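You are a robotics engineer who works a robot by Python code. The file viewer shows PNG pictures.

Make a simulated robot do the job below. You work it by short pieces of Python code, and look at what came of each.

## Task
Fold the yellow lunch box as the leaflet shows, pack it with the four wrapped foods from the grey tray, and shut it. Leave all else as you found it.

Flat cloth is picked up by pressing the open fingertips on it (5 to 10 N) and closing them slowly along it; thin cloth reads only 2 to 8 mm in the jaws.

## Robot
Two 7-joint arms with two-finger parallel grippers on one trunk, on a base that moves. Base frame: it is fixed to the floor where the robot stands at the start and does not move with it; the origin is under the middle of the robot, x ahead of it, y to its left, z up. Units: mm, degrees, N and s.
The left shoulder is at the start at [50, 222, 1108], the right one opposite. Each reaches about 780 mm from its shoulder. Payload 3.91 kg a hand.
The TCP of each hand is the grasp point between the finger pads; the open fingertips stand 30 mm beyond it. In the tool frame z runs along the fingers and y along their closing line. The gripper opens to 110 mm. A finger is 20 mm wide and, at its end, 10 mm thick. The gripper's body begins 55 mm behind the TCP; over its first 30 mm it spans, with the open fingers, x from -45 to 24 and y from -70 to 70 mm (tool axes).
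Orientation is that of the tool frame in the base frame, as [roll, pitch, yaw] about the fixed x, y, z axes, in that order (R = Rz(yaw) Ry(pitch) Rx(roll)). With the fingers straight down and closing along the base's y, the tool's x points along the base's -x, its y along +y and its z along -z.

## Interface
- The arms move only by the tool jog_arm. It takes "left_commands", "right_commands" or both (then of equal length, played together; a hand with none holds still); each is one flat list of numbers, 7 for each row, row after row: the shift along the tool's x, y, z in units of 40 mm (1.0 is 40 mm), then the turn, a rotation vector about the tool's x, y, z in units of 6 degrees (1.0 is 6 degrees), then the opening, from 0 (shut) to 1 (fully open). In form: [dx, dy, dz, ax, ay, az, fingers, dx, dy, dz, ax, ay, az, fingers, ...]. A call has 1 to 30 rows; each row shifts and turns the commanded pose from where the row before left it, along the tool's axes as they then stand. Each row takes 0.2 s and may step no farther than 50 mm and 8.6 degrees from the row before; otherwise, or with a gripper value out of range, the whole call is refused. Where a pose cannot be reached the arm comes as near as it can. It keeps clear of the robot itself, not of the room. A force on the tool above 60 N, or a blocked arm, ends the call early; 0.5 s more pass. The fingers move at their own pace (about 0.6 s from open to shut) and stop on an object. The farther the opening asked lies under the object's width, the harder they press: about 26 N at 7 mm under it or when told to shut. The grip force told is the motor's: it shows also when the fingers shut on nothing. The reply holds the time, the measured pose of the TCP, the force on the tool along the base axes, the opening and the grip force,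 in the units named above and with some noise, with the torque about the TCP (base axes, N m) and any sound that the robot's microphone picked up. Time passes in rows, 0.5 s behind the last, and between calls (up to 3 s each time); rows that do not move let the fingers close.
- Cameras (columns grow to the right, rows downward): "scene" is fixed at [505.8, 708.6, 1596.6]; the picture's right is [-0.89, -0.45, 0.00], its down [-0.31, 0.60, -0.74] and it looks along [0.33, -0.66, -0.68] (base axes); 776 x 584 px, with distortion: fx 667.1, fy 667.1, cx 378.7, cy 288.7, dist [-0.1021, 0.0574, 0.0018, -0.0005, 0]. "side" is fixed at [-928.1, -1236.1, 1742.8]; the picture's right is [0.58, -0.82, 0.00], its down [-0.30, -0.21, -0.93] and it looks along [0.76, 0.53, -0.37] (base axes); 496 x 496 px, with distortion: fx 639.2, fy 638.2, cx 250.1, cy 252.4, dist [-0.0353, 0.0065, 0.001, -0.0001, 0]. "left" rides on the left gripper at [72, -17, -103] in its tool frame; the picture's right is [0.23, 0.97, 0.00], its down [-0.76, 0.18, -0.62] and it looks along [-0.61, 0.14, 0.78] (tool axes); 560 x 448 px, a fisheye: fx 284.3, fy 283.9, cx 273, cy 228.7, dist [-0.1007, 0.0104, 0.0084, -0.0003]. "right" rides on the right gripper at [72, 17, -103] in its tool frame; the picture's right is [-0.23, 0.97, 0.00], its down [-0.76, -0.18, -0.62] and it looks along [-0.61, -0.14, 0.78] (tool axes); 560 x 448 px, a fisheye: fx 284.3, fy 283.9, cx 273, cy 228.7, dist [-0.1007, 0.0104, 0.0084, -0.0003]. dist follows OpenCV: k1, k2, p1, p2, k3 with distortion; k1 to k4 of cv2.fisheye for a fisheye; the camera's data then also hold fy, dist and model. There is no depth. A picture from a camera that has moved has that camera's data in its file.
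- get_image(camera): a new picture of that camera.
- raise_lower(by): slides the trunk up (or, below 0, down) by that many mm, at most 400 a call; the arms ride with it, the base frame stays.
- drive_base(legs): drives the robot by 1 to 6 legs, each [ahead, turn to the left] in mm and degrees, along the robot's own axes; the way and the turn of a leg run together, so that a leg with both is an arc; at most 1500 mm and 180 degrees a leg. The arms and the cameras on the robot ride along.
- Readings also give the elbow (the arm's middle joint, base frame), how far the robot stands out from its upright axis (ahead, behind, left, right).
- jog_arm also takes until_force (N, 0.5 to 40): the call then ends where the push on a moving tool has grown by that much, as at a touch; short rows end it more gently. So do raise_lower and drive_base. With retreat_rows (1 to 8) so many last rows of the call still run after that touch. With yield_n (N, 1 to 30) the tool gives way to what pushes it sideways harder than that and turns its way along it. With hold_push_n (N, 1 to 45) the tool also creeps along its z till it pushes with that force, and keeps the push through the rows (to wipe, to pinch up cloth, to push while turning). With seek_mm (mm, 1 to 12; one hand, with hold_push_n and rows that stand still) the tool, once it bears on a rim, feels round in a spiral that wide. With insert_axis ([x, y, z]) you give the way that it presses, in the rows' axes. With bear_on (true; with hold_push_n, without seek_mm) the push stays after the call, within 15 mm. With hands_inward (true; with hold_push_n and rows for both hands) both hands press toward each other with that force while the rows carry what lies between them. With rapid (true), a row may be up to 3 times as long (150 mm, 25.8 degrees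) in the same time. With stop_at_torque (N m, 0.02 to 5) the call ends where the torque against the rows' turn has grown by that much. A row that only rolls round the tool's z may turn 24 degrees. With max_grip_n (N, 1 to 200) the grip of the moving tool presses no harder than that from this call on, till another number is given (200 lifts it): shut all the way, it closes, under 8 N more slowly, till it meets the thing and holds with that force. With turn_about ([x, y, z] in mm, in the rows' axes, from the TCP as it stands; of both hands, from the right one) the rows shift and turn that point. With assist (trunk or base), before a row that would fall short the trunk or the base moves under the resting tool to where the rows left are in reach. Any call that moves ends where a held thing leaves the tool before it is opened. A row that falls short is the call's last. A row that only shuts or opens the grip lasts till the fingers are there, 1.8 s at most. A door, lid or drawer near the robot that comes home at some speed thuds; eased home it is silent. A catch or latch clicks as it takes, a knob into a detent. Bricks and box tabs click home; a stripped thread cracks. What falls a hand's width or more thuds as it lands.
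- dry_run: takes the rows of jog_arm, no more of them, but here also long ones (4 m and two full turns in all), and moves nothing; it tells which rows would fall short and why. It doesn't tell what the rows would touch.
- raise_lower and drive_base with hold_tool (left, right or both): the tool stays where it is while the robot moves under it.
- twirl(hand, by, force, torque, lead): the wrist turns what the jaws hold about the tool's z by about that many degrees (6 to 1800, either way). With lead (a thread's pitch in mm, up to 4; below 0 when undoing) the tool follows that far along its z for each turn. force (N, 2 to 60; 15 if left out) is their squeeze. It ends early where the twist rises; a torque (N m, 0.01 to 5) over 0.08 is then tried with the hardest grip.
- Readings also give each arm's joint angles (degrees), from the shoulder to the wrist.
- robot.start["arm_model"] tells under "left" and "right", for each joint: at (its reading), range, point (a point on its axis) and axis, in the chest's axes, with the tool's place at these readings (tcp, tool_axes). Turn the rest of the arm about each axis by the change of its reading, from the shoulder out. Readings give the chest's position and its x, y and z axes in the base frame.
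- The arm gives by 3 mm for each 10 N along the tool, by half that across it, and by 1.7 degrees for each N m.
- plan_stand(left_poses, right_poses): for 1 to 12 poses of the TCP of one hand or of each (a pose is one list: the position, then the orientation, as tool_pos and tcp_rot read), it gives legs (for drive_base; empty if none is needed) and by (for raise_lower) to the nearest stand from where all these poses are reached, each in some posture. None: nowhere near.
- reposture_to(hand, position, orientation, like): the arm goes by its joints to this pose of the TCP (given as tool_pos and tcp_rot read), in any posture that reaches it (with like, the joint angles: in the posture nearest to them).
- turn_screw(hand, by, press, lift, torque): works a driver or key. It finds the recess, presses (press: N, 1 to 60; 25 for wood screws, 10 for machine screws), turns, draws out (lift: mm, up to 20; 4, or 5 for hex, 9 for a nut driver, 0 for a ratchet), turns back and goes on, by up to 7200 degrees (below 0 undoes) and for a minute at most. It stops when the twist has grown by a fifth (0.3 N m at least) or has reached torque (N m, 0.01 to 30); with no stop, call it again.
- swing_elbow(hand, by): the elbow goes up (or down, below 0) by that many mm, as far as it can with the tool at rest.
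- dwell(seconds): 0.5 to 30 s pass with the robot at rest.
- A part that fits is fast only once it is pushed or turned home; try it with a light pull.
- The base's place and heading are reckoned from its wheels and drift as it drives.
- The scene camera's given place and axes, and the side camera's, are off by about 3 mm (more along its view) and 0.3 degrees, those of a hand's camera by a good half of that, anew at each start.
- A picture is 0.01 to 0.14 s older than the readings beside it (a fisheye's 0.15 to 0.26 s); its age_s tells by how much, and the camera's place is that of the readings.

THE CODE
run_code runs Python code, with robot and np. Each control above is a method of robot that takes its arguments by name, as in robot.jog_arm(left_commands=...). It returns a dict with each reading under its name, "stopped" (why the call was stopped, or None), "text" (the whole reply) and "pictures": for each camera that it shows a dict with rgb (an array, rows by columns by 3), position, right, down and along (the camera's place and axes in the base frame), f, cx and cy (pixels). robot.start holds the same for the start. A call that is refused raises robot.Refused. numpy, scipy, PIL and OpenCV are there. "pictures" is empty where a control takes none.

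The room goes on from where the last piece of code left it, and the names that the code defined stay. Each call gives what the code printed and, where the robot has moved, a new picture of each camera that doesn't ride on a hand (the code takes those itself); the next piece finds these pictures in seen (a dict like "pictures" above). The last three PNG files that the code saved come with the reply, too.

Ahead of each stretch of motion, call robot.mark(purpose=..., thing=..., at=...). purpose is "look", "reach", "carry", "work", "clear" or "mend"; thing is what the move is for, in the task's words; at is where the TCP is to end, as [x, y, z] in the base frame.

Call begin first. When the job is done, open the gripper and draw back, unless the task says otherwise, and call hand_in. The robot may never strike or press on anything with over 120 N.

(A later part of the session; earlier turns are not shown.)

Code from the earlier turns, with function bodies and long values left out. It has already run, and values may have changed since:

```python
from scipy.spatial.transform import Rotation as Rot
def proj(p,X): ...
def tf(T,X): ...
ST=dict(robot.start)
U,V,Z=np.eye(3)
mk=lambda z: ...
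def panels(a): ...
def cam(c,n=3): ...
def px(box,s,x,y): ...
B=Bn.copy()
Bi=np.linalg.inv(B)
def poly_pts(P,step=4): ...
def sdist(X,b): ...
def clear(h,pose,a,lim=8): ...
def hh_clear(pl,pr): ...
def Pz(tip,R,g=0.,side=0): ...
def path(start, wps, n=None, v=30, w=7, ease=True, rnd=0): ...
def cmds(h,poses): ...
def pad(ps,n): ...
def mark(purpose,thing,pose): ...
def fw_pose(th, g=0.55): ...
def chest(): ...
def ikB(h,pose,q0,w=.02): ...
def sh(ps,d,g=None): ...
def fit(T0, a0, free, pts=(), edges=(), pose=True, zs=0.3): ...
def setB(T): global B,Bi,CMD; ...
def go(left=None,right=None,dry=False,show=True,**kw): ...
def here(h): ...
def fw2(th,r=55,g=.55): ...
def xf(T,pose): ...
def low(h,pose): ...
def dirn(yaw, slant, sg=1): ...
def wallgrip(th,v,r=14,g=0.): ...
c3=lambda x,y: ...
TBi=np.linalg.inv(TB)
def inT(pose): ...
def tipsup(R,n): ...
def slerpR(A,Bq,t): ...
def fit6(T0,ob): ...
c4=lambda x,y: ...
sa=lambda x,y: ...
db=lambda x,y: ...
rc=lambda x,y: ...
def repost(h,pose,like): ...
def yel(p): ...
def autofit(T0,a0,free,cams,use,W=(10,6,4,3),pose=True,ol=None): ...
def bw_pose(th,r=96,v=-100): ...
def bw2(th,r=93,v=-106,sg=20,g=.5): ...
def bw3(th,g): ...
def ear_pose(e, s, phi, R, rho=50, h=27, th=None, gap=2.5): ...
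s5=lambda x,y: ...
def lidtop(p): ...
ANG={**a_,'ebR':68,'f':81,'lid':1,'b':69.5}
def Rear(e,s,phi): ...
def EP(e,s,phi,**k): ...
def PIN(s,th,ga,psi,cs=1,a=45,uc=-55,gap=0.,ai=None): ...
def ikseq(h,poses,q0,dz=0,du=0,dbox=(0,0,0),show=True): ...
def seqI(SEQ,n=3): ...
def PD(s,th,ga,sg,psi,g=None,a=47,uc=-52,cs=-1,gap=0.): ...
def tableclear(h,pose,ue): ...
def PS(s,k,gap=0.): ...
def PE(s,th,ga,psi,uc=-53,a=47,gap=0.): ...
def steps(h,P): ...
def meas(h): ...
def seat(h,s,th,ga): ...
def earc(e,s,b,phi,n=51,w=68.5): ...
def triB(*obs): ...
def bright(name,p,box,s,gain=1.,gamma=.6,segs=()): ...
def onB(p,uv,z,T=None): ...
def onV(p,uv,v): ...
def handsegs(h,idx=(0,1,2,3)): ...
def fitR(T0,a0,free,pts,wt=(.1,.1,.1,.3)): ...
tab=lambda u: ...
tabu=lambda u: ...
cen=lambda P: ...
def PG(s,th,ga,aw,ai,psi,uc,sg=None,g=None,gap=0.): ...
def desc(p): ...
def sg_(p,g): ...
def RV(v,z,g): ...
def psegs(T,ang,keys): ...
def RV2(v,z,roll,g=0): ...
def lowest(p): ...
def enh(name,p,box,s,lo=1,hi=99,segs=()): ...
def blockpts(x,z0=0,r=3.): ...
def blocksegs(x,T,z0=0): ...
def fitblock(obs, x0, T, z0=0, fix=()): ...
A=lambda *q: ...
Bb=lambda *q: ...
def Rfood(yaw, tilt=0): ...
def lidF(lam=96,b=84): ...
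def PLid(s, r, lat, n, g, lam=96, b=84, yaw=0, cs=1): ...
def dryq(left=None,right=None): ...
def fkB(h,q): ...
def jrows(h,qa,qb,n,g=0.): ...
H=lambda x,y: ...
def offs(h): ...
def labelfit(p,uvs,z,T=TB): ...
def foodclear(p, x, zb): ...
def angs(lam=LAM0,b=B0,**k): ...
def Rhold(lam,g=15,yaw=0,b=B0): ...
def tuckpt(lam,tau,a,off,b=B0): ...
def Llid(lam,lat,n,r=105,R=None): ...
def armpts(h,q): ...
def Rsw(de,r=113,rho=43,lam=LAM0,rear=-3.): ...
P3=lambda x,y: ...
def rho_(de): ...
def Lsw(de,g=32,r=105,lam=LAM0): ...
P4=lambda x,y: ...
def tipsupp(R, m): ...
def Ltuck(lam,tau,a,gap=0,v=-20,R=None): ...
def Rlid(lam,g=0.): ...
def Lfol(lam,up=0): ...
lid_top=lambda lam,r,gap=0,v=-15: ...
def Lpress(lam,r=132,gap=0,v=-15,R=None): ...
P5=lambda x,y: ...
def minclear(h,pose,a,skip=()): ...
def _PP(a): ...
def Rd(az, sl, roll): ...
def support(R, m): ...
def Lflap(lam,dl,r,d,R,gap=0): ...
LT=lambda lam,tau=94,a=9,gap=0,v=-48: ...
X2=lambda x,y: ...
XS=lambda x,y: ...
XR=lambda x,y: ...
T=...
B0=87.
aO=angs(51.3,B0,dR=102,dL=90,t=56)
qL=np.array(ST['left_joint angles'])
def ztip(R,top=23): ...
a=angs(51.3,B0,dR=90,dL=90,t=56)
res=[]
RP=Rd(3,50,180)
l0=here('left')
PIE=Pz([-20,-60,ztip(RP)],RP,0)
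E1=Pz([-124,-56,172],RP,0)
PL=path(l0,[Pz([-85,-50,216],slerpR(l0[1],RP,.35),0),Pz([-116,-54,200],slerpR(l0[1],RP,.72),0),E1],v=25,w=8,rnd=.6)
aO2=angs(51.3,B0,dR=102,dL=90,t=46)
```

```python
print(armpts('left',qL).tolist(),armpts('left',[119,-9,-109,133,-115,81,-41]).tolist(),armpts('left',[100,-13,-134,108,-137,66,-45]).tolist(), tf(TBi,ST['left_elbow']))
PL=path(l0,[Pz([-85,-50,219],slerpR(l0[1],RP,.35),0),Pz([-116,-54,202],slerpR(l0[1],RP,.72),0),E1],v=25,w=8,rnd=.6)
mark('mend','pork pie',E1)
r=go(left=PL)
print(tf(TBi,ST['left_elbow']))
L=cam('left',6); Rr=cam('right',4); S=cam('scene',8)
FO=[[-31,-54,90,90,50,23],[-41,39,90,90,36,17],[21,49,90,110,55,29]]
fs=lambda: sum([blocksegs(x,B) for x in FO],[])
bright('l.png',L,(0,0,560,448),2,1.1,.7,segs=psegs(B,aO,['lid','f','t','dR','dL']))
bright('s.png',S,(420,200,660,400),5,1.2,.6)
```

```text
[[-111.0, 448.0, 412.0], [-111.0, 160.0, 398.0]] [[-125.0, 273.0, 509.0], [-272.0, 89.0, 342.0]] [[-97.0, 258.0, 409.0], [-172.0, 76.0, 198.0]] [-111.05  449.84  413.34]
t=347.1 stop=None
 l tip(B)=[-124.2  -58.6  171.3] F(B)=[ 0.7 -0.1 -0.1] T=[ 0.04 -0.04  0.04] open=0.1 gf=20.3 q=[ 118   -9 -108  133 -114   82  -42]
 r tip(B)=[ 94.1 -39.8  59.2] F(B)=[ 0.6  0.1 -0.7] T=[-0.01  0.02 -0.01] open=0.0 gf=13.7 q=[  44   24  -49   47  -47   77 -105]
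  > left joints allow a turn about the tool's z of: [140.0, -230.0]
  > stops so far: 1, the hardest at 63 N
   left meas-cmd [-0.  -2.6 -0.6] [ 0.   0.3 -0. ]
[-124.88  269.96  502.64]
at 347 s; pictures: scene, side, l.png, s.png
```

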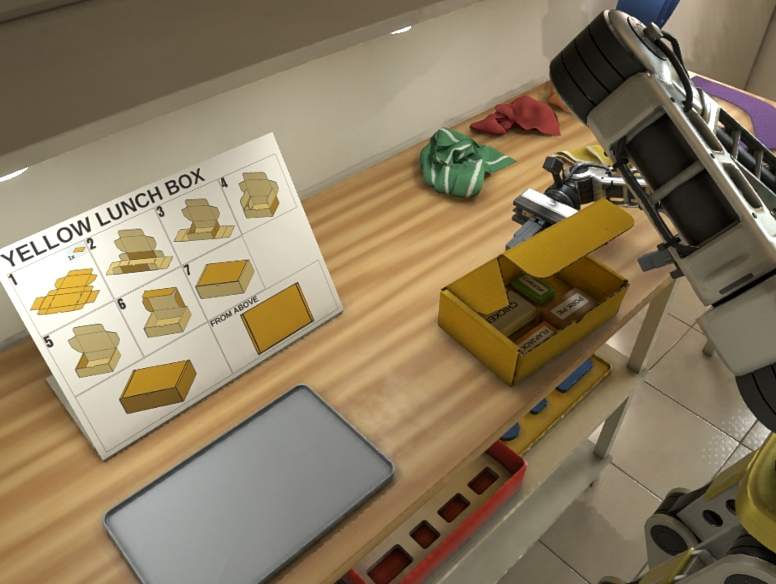

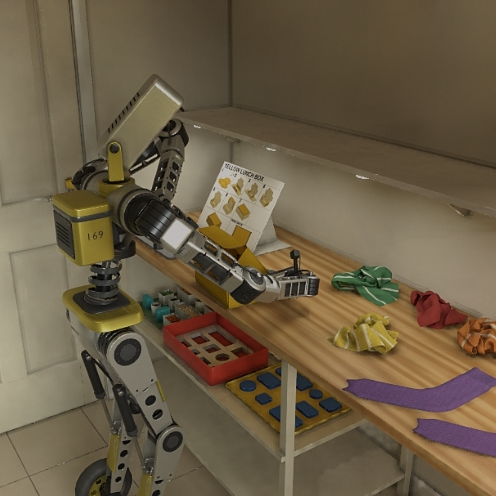

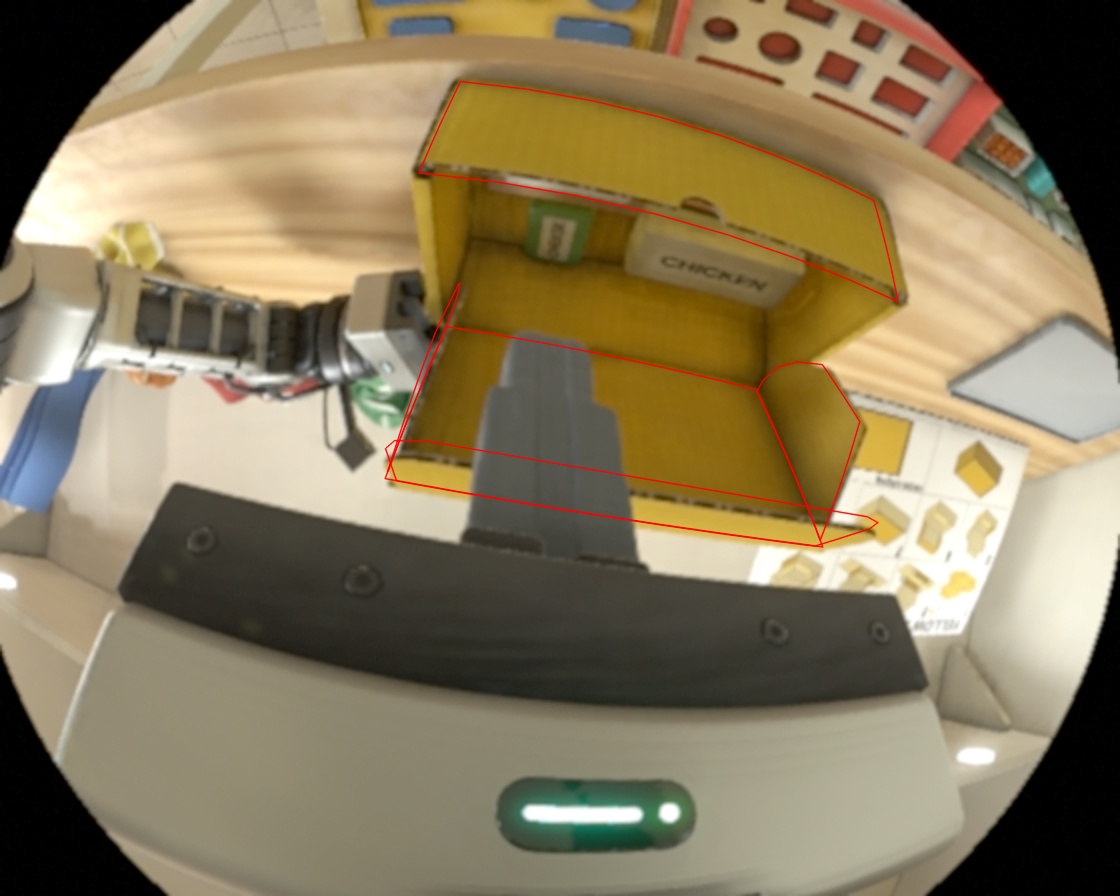

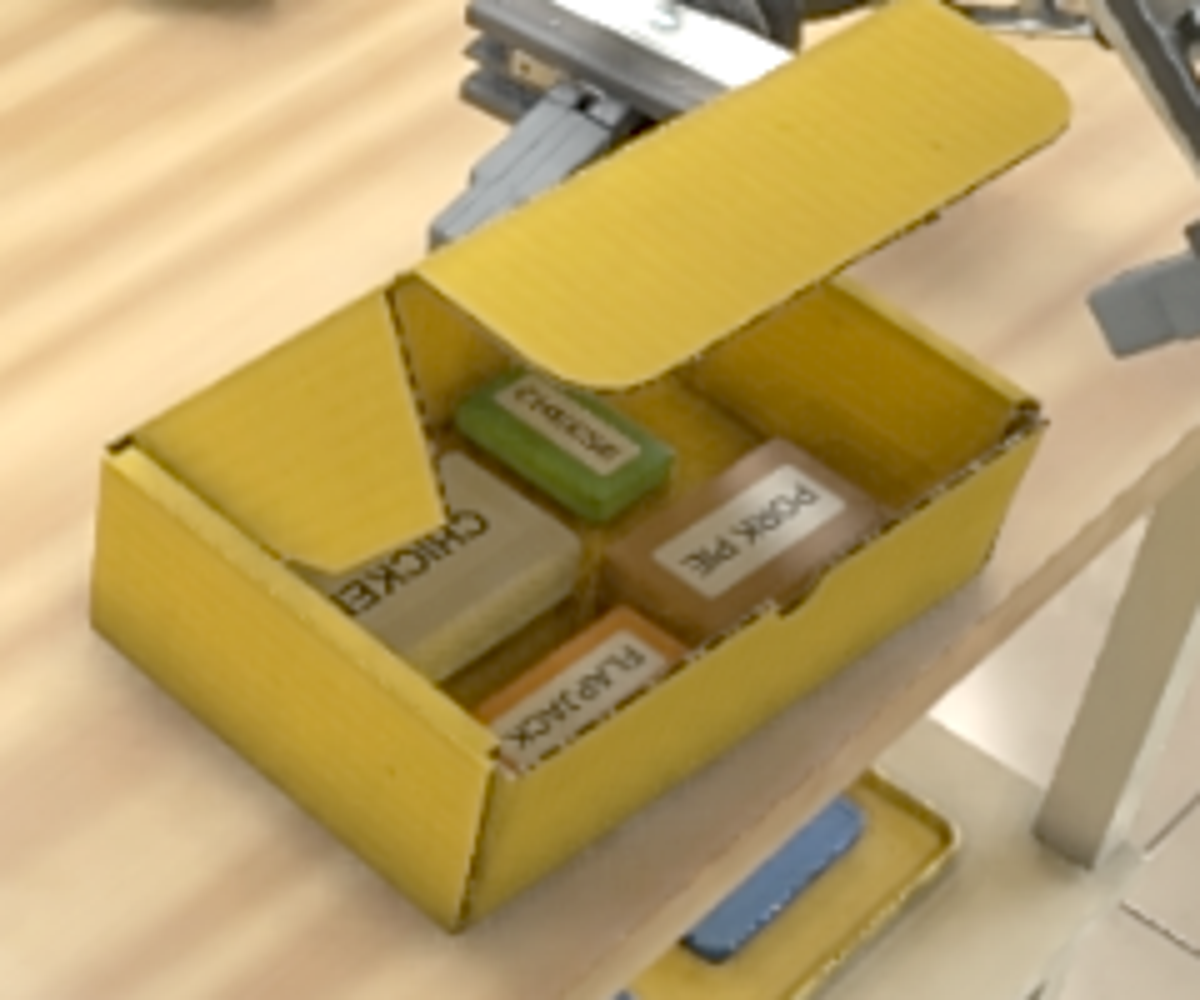

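```python
XS=lambda x,y:px((420,200),5,x,y)
for nm,q,z in (('pie',[(653,553),(710,597),(843,502),(787,465)],23),('cheese',[(495,398),(603,472),(640,447),(535,377)],20)):
    Q=np.array([onB(S,XS(*t),z) for t in q]); print(nm,np.round(Q.mean(0),1),np.round(Q,1).tolist())
for nm,t,z in (('pie back right top',(773,437),22),('pie back left top',(603,548),22),('flap back right top',(622,603),16),('chick front right top',(578,540),28),('chick back right',(455,453),28)): print(nm,np.round(onB(S,XS(*t),z),1))
aO=angs(51.3,B0,dR=102,dL=88,t=47)
bright('s.png',S,(420,200,660,400),5,1.2,.6,segs=fs()+psegs(B,aO,['t','dL','f','iR']))
enh('l.png',L,(190,60,450,280),5)
bright('l2.png',L,(190,60,450,280),5,1.2,.6,segs=fs()+psegs(B,aO,['t','dL','dR','f','iR','iL']))
```

```text
pie [-34.7 -51.3  23. ] [[-23.4, -18.0, 23.0], [-47.6, -17.4, 23.0], [-45.2, -85.2, 23.0], [-22.6, -84.4, 23.0]]
cheese [ 37.1 -44.9  20. ] [[60.4, -34.7, 20.0], [13.8, -36.4, 20.0], [14.6, -55.2, 20.0], [59.6, -53.2, 20.0]]
pie back right top [-10.3 -92.3  22. ]
pie back left top [-11.6  -7.9  22. ]
flap back right top [-28.5   0.4  16. ]
chick front right top [-7.9  1.1 28. ]
chick back right [44.1  2.8 28. ]
at 347 s; pictures: s.png, l.png, l2.png
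```

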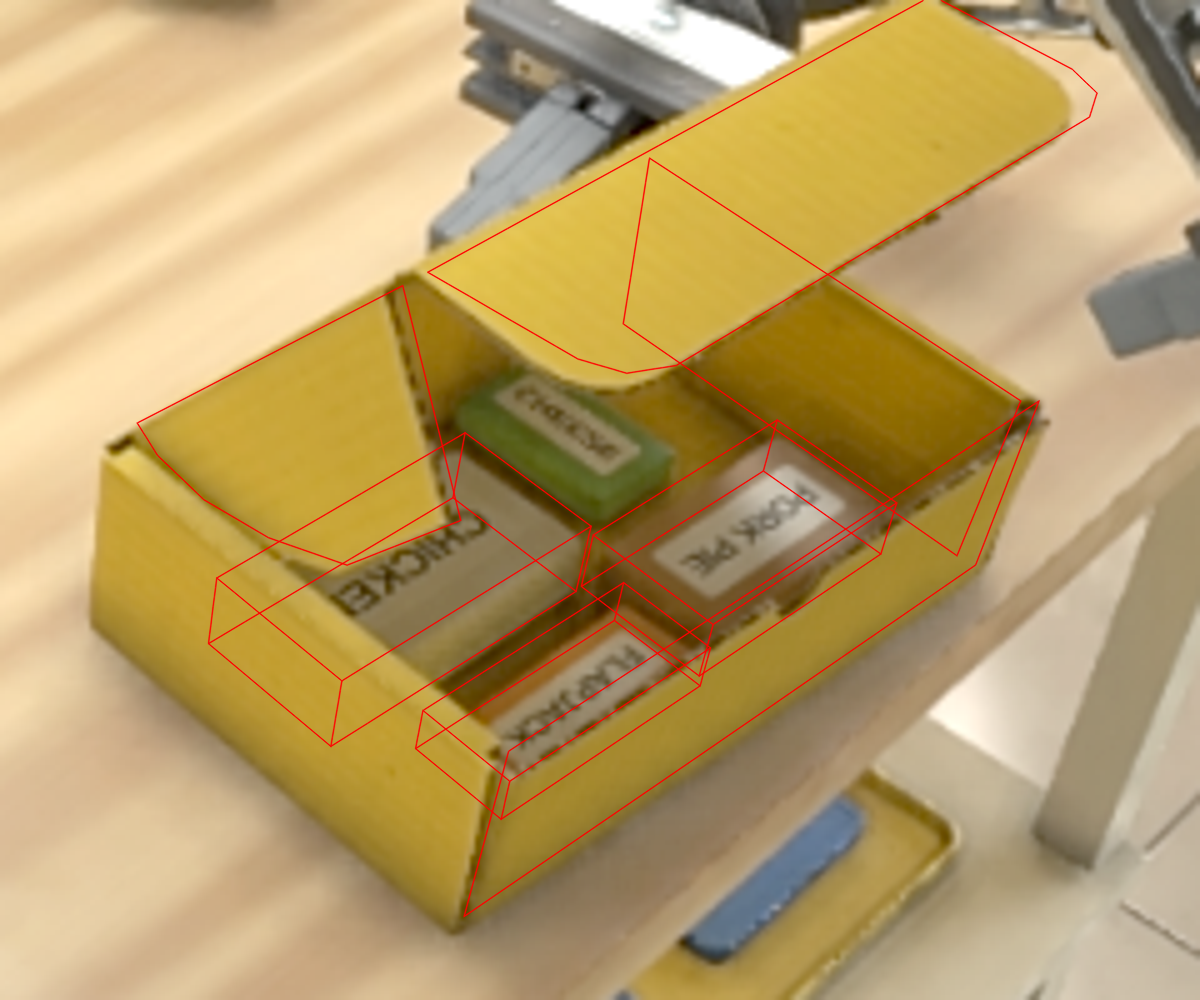

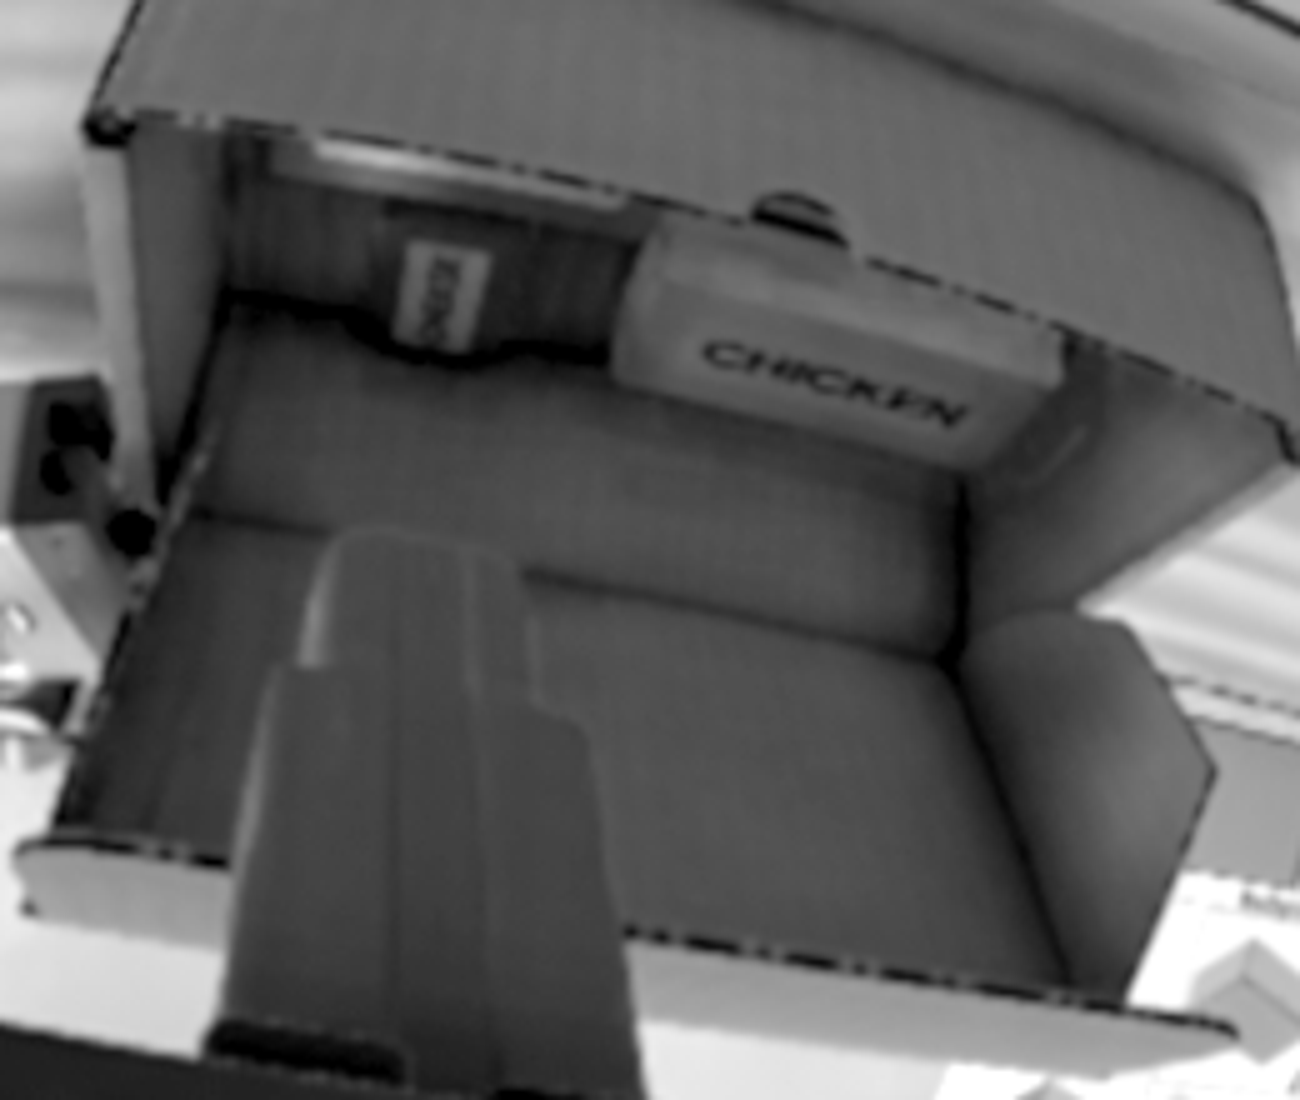

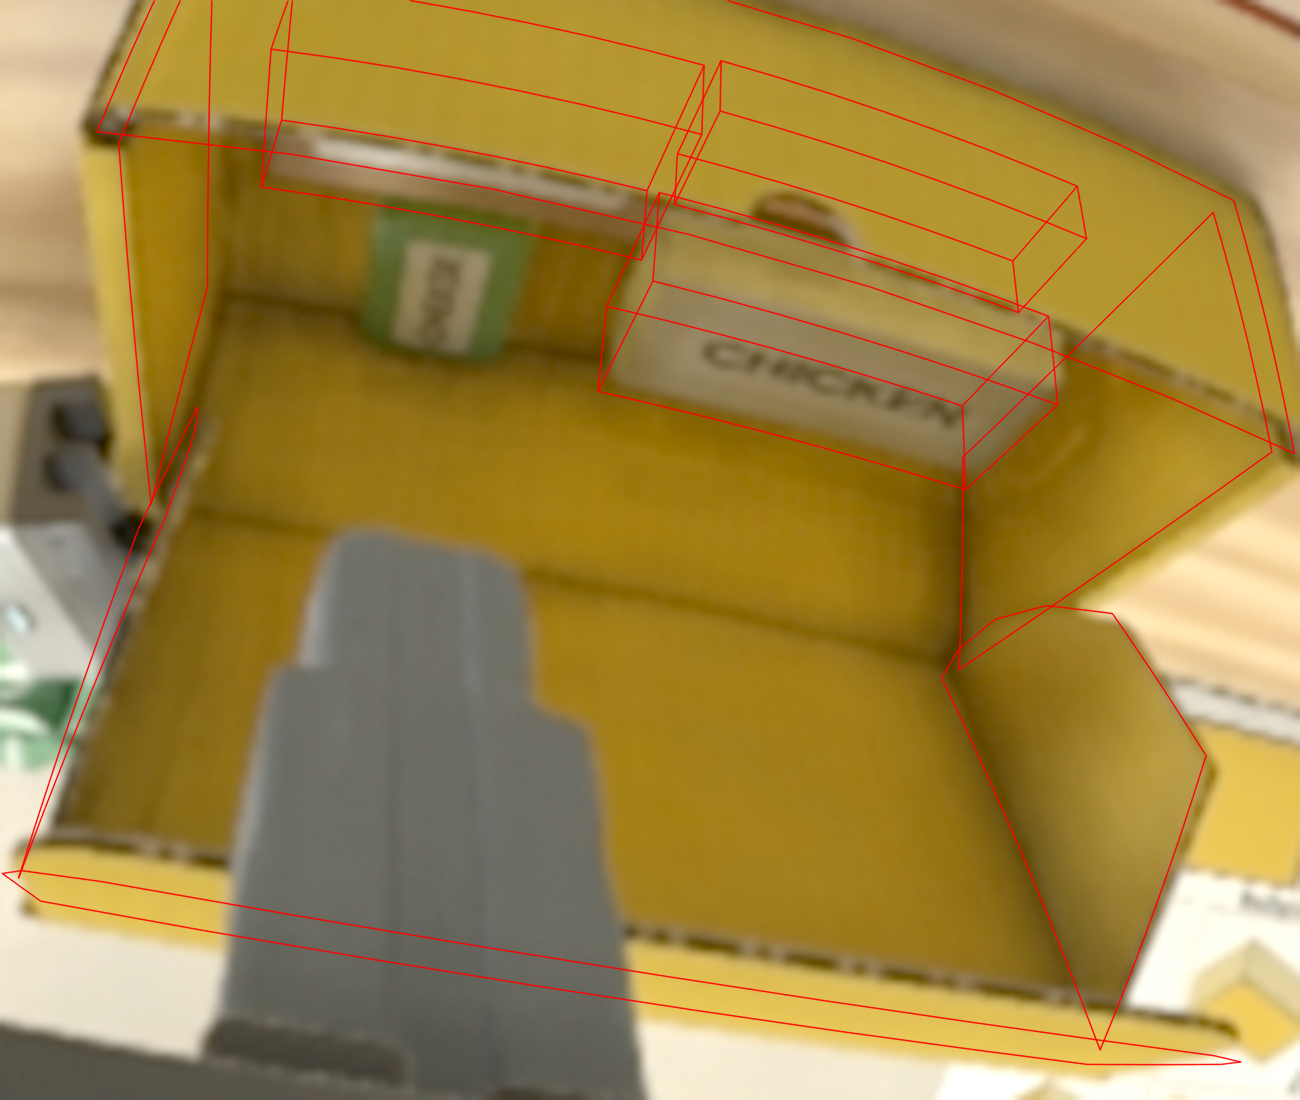

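```python
XL=lambda x,y:px((190,60),5,x,y)
ptsL=[(L,'f',3,XL(88,120)),(L,'f',2,X2(904,298)),(L,'f',0,X2(461,80)),(L,'f',1,X2(880,200)),(L,'lid',1,XL(950,665)),(L,'lid',0,XL(195,512)),(L,'dL',5,XL(1215,770)),(L,'dL',4,XL(1122,622)),(L,'dR',4,XL(215,425))]
edL=[(L,'f',2,3,[XL(300,132),XL(520,168),XL(700,208),XL(950,288),XL(1180,378)]),(L,'t',4,5,[XL(100,848),XL(200,860),XL(650,935),XL(900,972),XL(1150,1012)]),(L,'t',0,7,[XL(100,925),XL(700,1025),XL(1000,1068)]),(L,'dR',5,6,[XL(140,585),XL(90,715),XL(60,810)])]
ptsS=[(S,'f',2,XS(510,772)),(S,'f',3,XS(1040,420)),(S,'sL',0,XS(458,930)),(S,'sL',1,XS(95,625)),(S,'sL',2,XS(106,455)),(S,'sL',3,XS(492,765)),(S,'dL',5,XS(447,522)),(S,'dL',4,XS(335,570)),(S,'dL',6,XS(392,288)),(S,'t',0,XS(415,270))]
edS=[(S,'t',4,5,[XS(700,358),XS(850,265),XS(1000,165)])]
for nm,pp,ee in (('L',ptsL,edL),('S',ptsS,edS),('both',ptsL+ptsS,edL+edS)):
    T,a1=fit(B,aO,['lid','t','dR','dL','b','f'],pts=pp,edges=ee,zs=.6); print(nm,'lam',180-a1['b']-a1['lid'], np.round(tf(Bi@T,panels(a1)['f'][2:]),1).tolist(),np.round(tf(Bi@T,panels(a1)['t'][4]),1))
Q=np.array([onB(S,XS(*t),23,T) for t in [(653,553),(710,597),(843,502),(787,465)]]); print(Q.mean(0))
print([np.round(onB(L,XL(*t),23,T),1) for t in [(275,178),(312,158),(625,208)]])
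```

```text
dpose [-4.45  1.22  1.18 -0.32] {'lid': 71.3, 't': 38.9, 'dR': 101.4, 'dL': 67.2, 'b': 60.4, 'f': 86.6} rms 2.95
L lam 48.3044186316464 [[-89.8, 119.5, 73.0], [-84.9, -120.5, 73.0]] [-63.2  88.  190.6]
dpose [-0.11  2.3   0.39 -2.23] {'lid': 46.9, 't': 48.4, 'dR': 192.3, 'dL': 89.9, 'b': 82.6, 'f': 85.0} rms 21.73
S lam 50.511564136583864 [[-85.8, 121.7, 71.0], [-84.1, -118.3, 71.0]] [-80.6  89.8 192.7]
dpose [-0.36  3.11  0.64 -1.87] {'lid': 49.3, 't': 40.0, 'dR': 103.3, 'dL': 87.2, 'b': 82.1, 'f': 85.0} rms 14.65
both lam 48.62213769372983 [[-86.7, 122.2, 71.3], [-84.0, -117.8, 71.3]] [-83.8  90.2 197.5]
[-33.91 -55.81  23.  ]
[array([ -8.6, -99.2,  23. ]), array([-18.3, -91. ,  23. ]), array([-21.7, -19.9,  23. ])]
at 347 s; pictures: none, as the robot has not moved
```

```python
edL[2]=(L,'t',0,1,edL[2][4]); ptsS[-1]=(S,'t',1,XS(415,270))
for nm,pp,ee in (('L',ptsL,edL),('both',ptsL+ptsS,edL+edS)):
    T,a1=fit(B,aO,['lid','t','dR','dL','b','f'],pts=pp,edges=ee,zs=.6); print(nm,'lam',180-a1['b']-a1['lid'], np.round(tf(Bi@T,panels(a1)['f'][2:]),1).tolist(),np.round(tf(Bi@T,panels(a1)['t'][4]),1))
    Pn=panels(a1); print([(k,i,np.round(proj(p,tf(T,Pn[k][i]))[0]-uv,1).tolist()) for p,k,i,uv in pp])
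Q=np.array([onB(S,XS(*t),23,T) for t in [(653,553),(710,597),(843,502),(787,465)]]); print(Q.mean(0))
print([np.round(onB(L,XL(*t),23,T),1) for t in [(275,178),(312,158),(625,208)]])
```

```text
dpose [-2.4   1.59  0.74 -0.23] {'lid': 40.7, 't': 55.4, 'dR': 104.4, 'dL': 87.7, 'b': 86.3, 'f': 85.0} rms 1.00
L lam 52.973123405185945 [[-88.8, 120.5, 73.0], [-85.7, -119.5, 73.0]] [-82.9  88.6 193.9]
[('f', 3, [2.1, -1.3]), ('f', 2, [1.2, -1.5]), ('f', 0, [0.2, -0.1]), ('f', 1, [-1.3, -1.6]), ('lid', 1, [0.2, 1.2]), ('lid', 0, [-3.9, 0.8]), ('dL', 5, [-0.3, 0.2]), ('dL', 4, [0.3, -0.3]), ('dR', 4, [-0.4, -0.5])]
dpose [-0.52  2.48  0.51 -1.22] {'lid': 40.5, 't': 54.6, 'dR': 103.2, 'dL': 86.3, 'b': 86.6, 'f': 84.6} rms 1.01
both lam 52.91003287664736 [[-87.0, 121.7, 72.0], [-84.9, -118.3, 72.0]] [-81.3  89.8 193.6]
[('f', 3, [3.9, -1.4]), ('f', 2, [0.8, -1.3]), ('f', 0, [1.6, 0.4]), ('f', 1, [-1.7, -0.8]), ('lid', 1, [-0.0, 1.0]), ('lid', 0, [-3.3, 0.5]), ('dL', 5, [0.4, 0.2]), ('dL', 4, [1.0, -0.0]), ('dR', 4, [-0.4, -1.2]), ('f', 2, [1.7, -0.4]), ('f', 3, [0.8, -1.4]), ('sL', 0, [0.0, 0.8]), ('sL', 1, [-0.8, -0.3]), ('sL', 2, [0.1, -0.1]), ('sL', 3, [0.6, 0.2]), ('dL', 5, [0.5, -0.7]), ('dL', 4, [0.6, -0.2]), ('dL', 6, [-0.3, -1.5]), ('t', 1, [-0.0, -0.7])]
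[-33.98 -54.62  23.  ]
[array([ -9. , -98.5,  23. ]), array([-18.7, -90.3,  23. ]), array([-22.3, -19.5,  23. ])]
at 347 s; pictures: none, as the robot has not moved
```

```python
setB(T); B0=86.6; ANG['b']=86.6; ANG['f']=85
aO=angs(52.9,B0,dR=103,dL=87,t=55)
PIE=Pz([-24,-44,ztip(RP)],RP,0); A1=sh(PIE,[0,0,7]); l0=here('left')
PL=path(l0,[sh(A1,-RP[:,2]*125+[-2,-3,-2]),sh(A1,-RP[:,2]*40+[0,0,-2]),A1],v=30,rnd=.5)
for p in PL+[PIE,sh(PIE,[-1,12,-1])]: print(desc(p),clear('left',p,aO,12))
print(dryq(PL))
```

```text
box in table frame [ -6.66 115.28   0.  ] yaw -5.1
tip [-118.8  -53.1  159.3] z [ 0.64 -0.04 -0.77] x [-0.76  0.04 -0.64] g 0.0 []
tip [-108.9  -45.6  136.4] z [ 0.64 -0.03 -0.77] x [-0.76  0.04 -0.64] g 0.0 []
tip [-94.6 -42.8 115.5] z [ 0.64 -0.03 -0.77] x [-0.76  0.04 -0.64] g 0.0 []
tip [-77.5 -42.7  95.8] z [ 0.64 -0.03 -0.77] x [-0.76  0.04 -0.64] g 0.0 []
tip [-60.4 -42.7  76.1] z [ 0.64 -0.03 -0.77] x [-0.76  0.04 -0.64] g 0.0 ['tip+/f 11', 'tip-/f 10']
tip [-43.1 -43.   56.6] z [ 0.64 -0.03 -0.77] x [-0.76  0.04 -0.64] g 0.0 ['fin+/f 10', 'fin-/f 10']
tip [-30.1 -43.7  42. ] z [ 0.64 -0.03 -0.77] x [-0.76  0.04 -0.64] g 0.0 ['fin+/f 11', 'fin-/f 10']
tip [-24.  -44.   35.2] z [ 0.64 -0.03 -0.77] x [-0.76  0.04 -0.64] g 0.0 ['fin+/f 11', 'fin-/f 11']
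tip [-24.  -44.   28.2] z [ 0.64 -0.03 -0.77] x [-0.76  0.04 -0.64] g 0.0 ['fin+/f 7', 'fin-/f 6']
tip [-25.  -32.   27.2] z [ 0.64 -0.03 -0.77] x [-0.76  0.04 -0.64] g 0.0 ['fin+/f 5', 'fin-/f 5']
every row is in reach
at 347 s; pictures: scene, side
```

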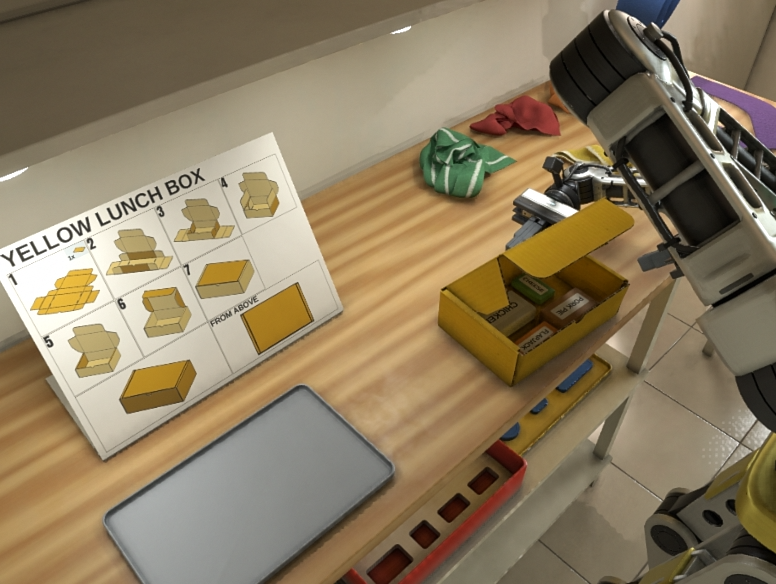

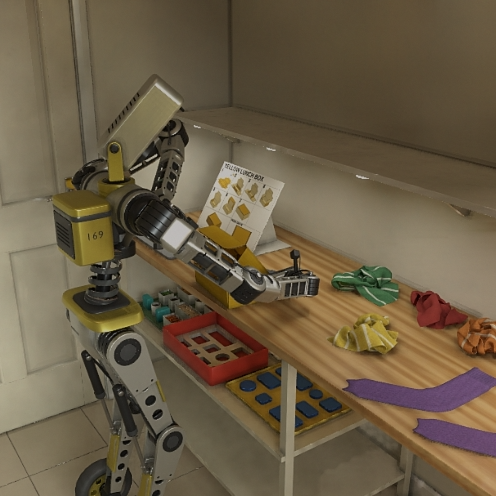

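```python
PL=path(l0,[sh(A1,-RP[:,2]*125+[0,-3,2]),sh(A1,-RP[:,2]*40+[0,0,1]),A1],v=25,rnd=.5)
mark('mend','pork pie',PIE)
r=go(left=PL)
if not r['stopped'] and np.linalg.norm(ST['left_force'])<2.5:
    o=offs('left'); P=[sh(A1,[-o[0]*min(1,i/2),0,-1.3*i]) for i in range(1,10)]
    r=go(left=P,until_force=2.5)
    print(r['text'][:300])
L=cam('left',4); Rr=cam('right',6); S=cam('scene',6); RA0=Rr; SA0=S
bright('r.png',Rr,(0,120,240,330),4,1.2,.6)
bright('l.png',L,(0,0,560,448),2,1.1,.7)
bright('s.png',S,(420,200,660,400),4,1.2,.6)
```

```text
t=349.4 stop=None
 l tip(B)=[-27.6 -45.2  32.8] F(B)=[ 0.2  0.4 -0.7] T=[ 0.04 -0.01  0.  ] open=0.1 gf=20.6 q=[  99   -8 -133  112 -139   68  -46]
 r tip(B)=[ 94.2 -43.3  59.1] F(B)=[ 0.5  0.2 -0.7] T=[-0.01  0.    0.01] open=0.0 gf=13.7 q=[  44   23  -49   47  -47   77 -105]
  > left joints allow a turn about the tool's z of: [140.0, -260.0]
  > stops so far: 1, the hardest at 63 N
   left meas-cmd [-3.4 -1.2 -2.2] [-0.1  0.4  0. ]
t=351.1 stop=stopped in row 6 (left hand): the force on the tool changed by as much as was asked; the commanded pose now lies on the row's line, as far along as the tool got
 l tip(B)=[-22.3 -44.3  29.1] F(B)=[ 0.  -0.3  1.2] T=[-0.02 -0.02  0.01] open=0.1 gf=20.4 q=[  96   -7 -131  111 -140   70  -49]
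 r tip(B)=[ 94.3 -43.1  59. ] F(B)=[0. 0. 0.] T=[-0.   -0.02  0.02] open=0.0 gf=13.5 q=[  44   23  -49   47  -47   77 -105]
  > left joints allow a turn about the tool's z of: [140.0, -260.0]
  > stops so far: 1, the hardest at 63 N
  > stopped in row 6 (left hand): the force on the tool changed by as much as was asked; the commanded pose now lies on the row's line, as far along as the tool got
   left meas-cmd [0. 0. 0.] [0. 0. 0.]
time: 351.1
left_tool_pos: [572.3, -88.4, 894.7]
left_tcp_rot: [-179.8, 39.6, 151.6]
left_force: [-0.1, -0.3, 1.2]
left_torque: [-0.03, -0.01, 0.01]
left_opening: 0.1
left_gripper_force: 20.4
left_joint angles: [96.3, -6.6, -131.4, 110.9, -140.3, 69.6, -48.6]
left_elbow: [610.9, 126.8, 1234.8]
right
at 351 s; pictures: scene, side, r.png, l.png, s.png
```

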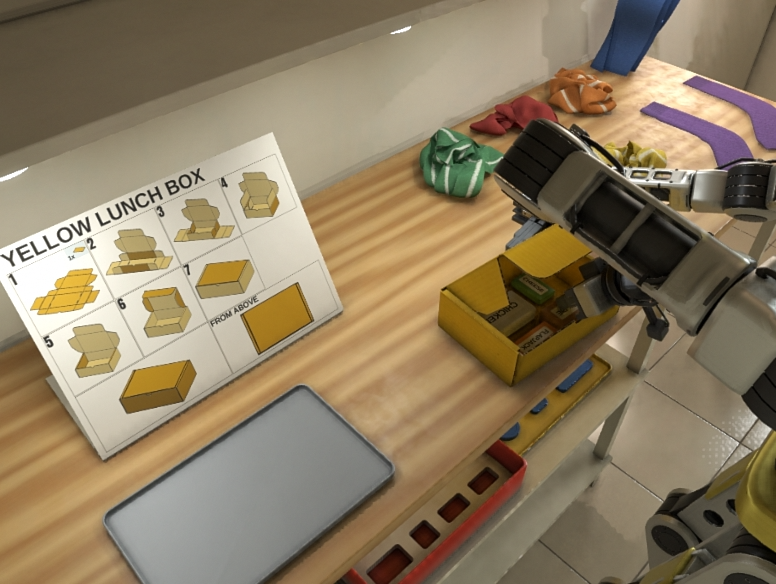

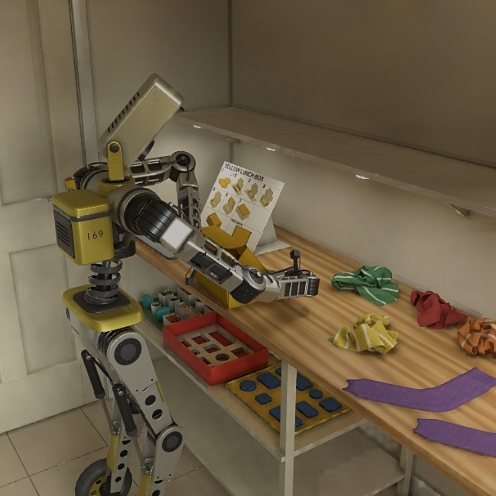

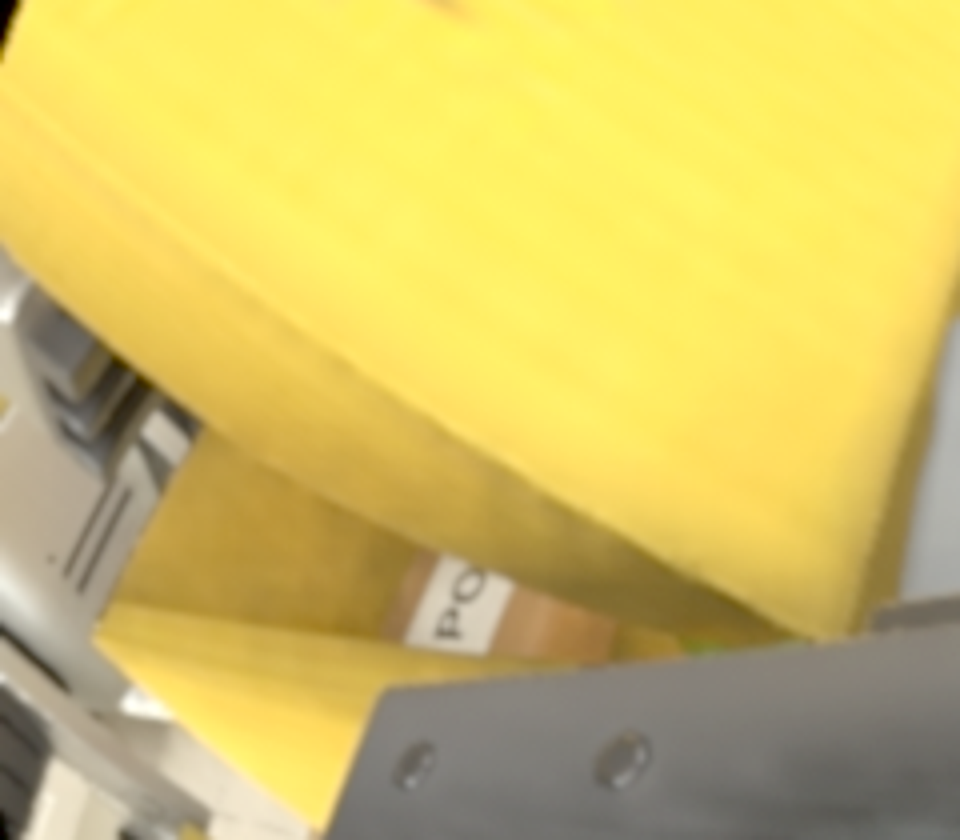

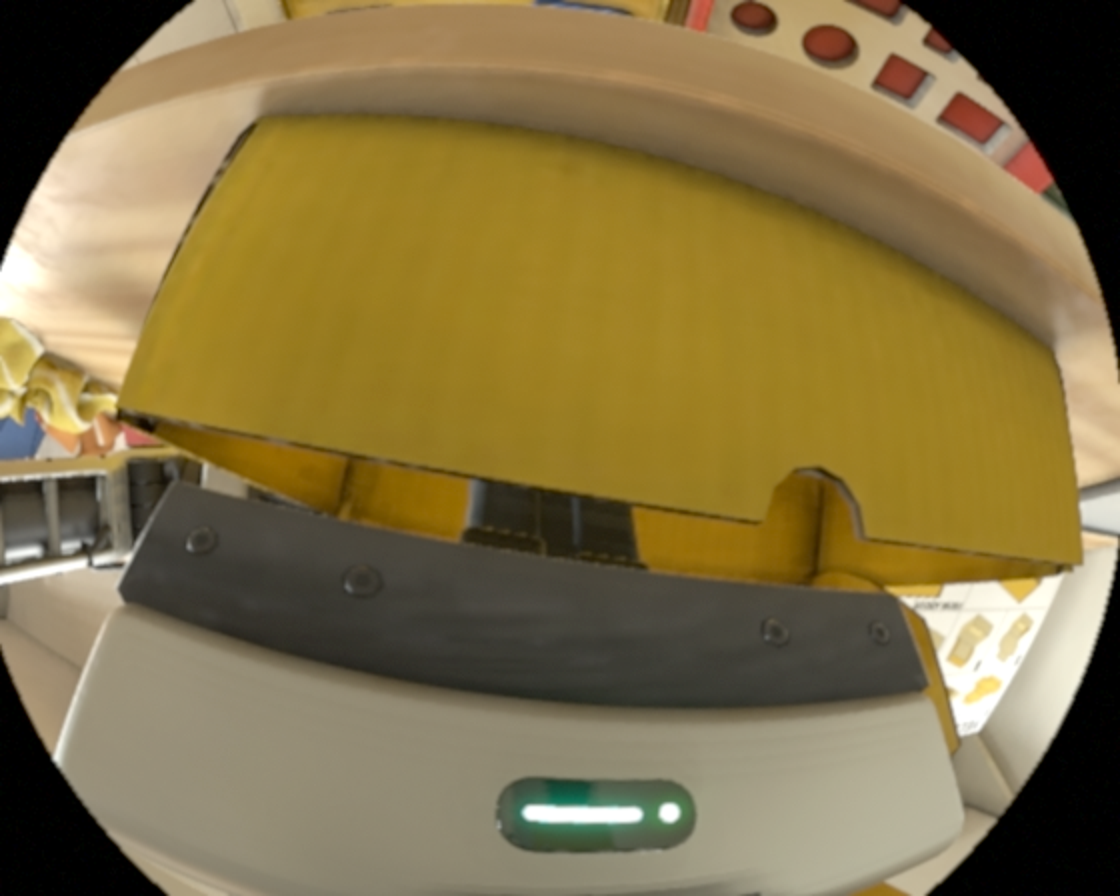

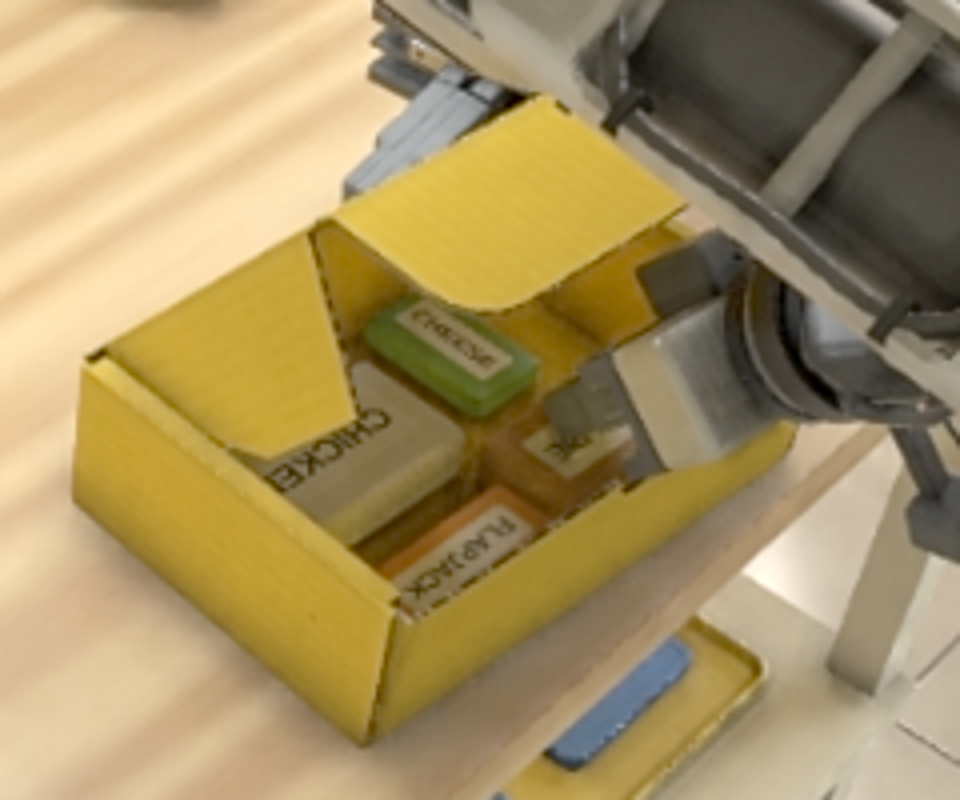

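```python
l0=here('left')
P=[sh(l0,d) for d in ([-.3,0,-1.2],[-.6,2,-1.5],[-1,5.5,-1.5],[-1.3,8.5,-1.5],[-1.3,8.5,-1.5],[-1.3,8.5,-1.5])]
mark('mend','pork pie',sh(l0,[-2,15,-1.5]))
r=go(left=P)
Rr=cam('right',6); S=cam('scene',6)
bright('r.png',Rr,(0,120,240,330),4,1.2,.6)
bright('s.png',S,(420,200,660,400),4,1.2,.6)
```

```text
t=352.4 stop=None
 l tip(B)=[-23.3 -37.4  28.8] F(B)=[-0.2 -2.1  5.5] T=[-0.06 -0.05 -0.06] open=0.1 gf=20.4 q=[  96   -6 -132  112 -142   70  -48]
 r tip(B)=[ 94.1 -43.6  59.1] F(B)=[ 0.7 -0.3  0.6] T=[-0.01 -0.    0.01] open=0.0 gf=14.4 q=[  44   23  -49   47  -47   77 -105]
  > left joints allow a turn about the tool's z of: [140.0, -260.0]
  > stops so far: 1, the hardest at 63 N
   left meas-cmd [ 0.2 -1.4  1.1] [-0.2 -0.2 -0.3]
   left meanF [-0.13 -2.56  5.21]
   right meanF [ 0.31 -0.15  0.23]
at 352 s; pictures: scene, side, r.png, s.png
```

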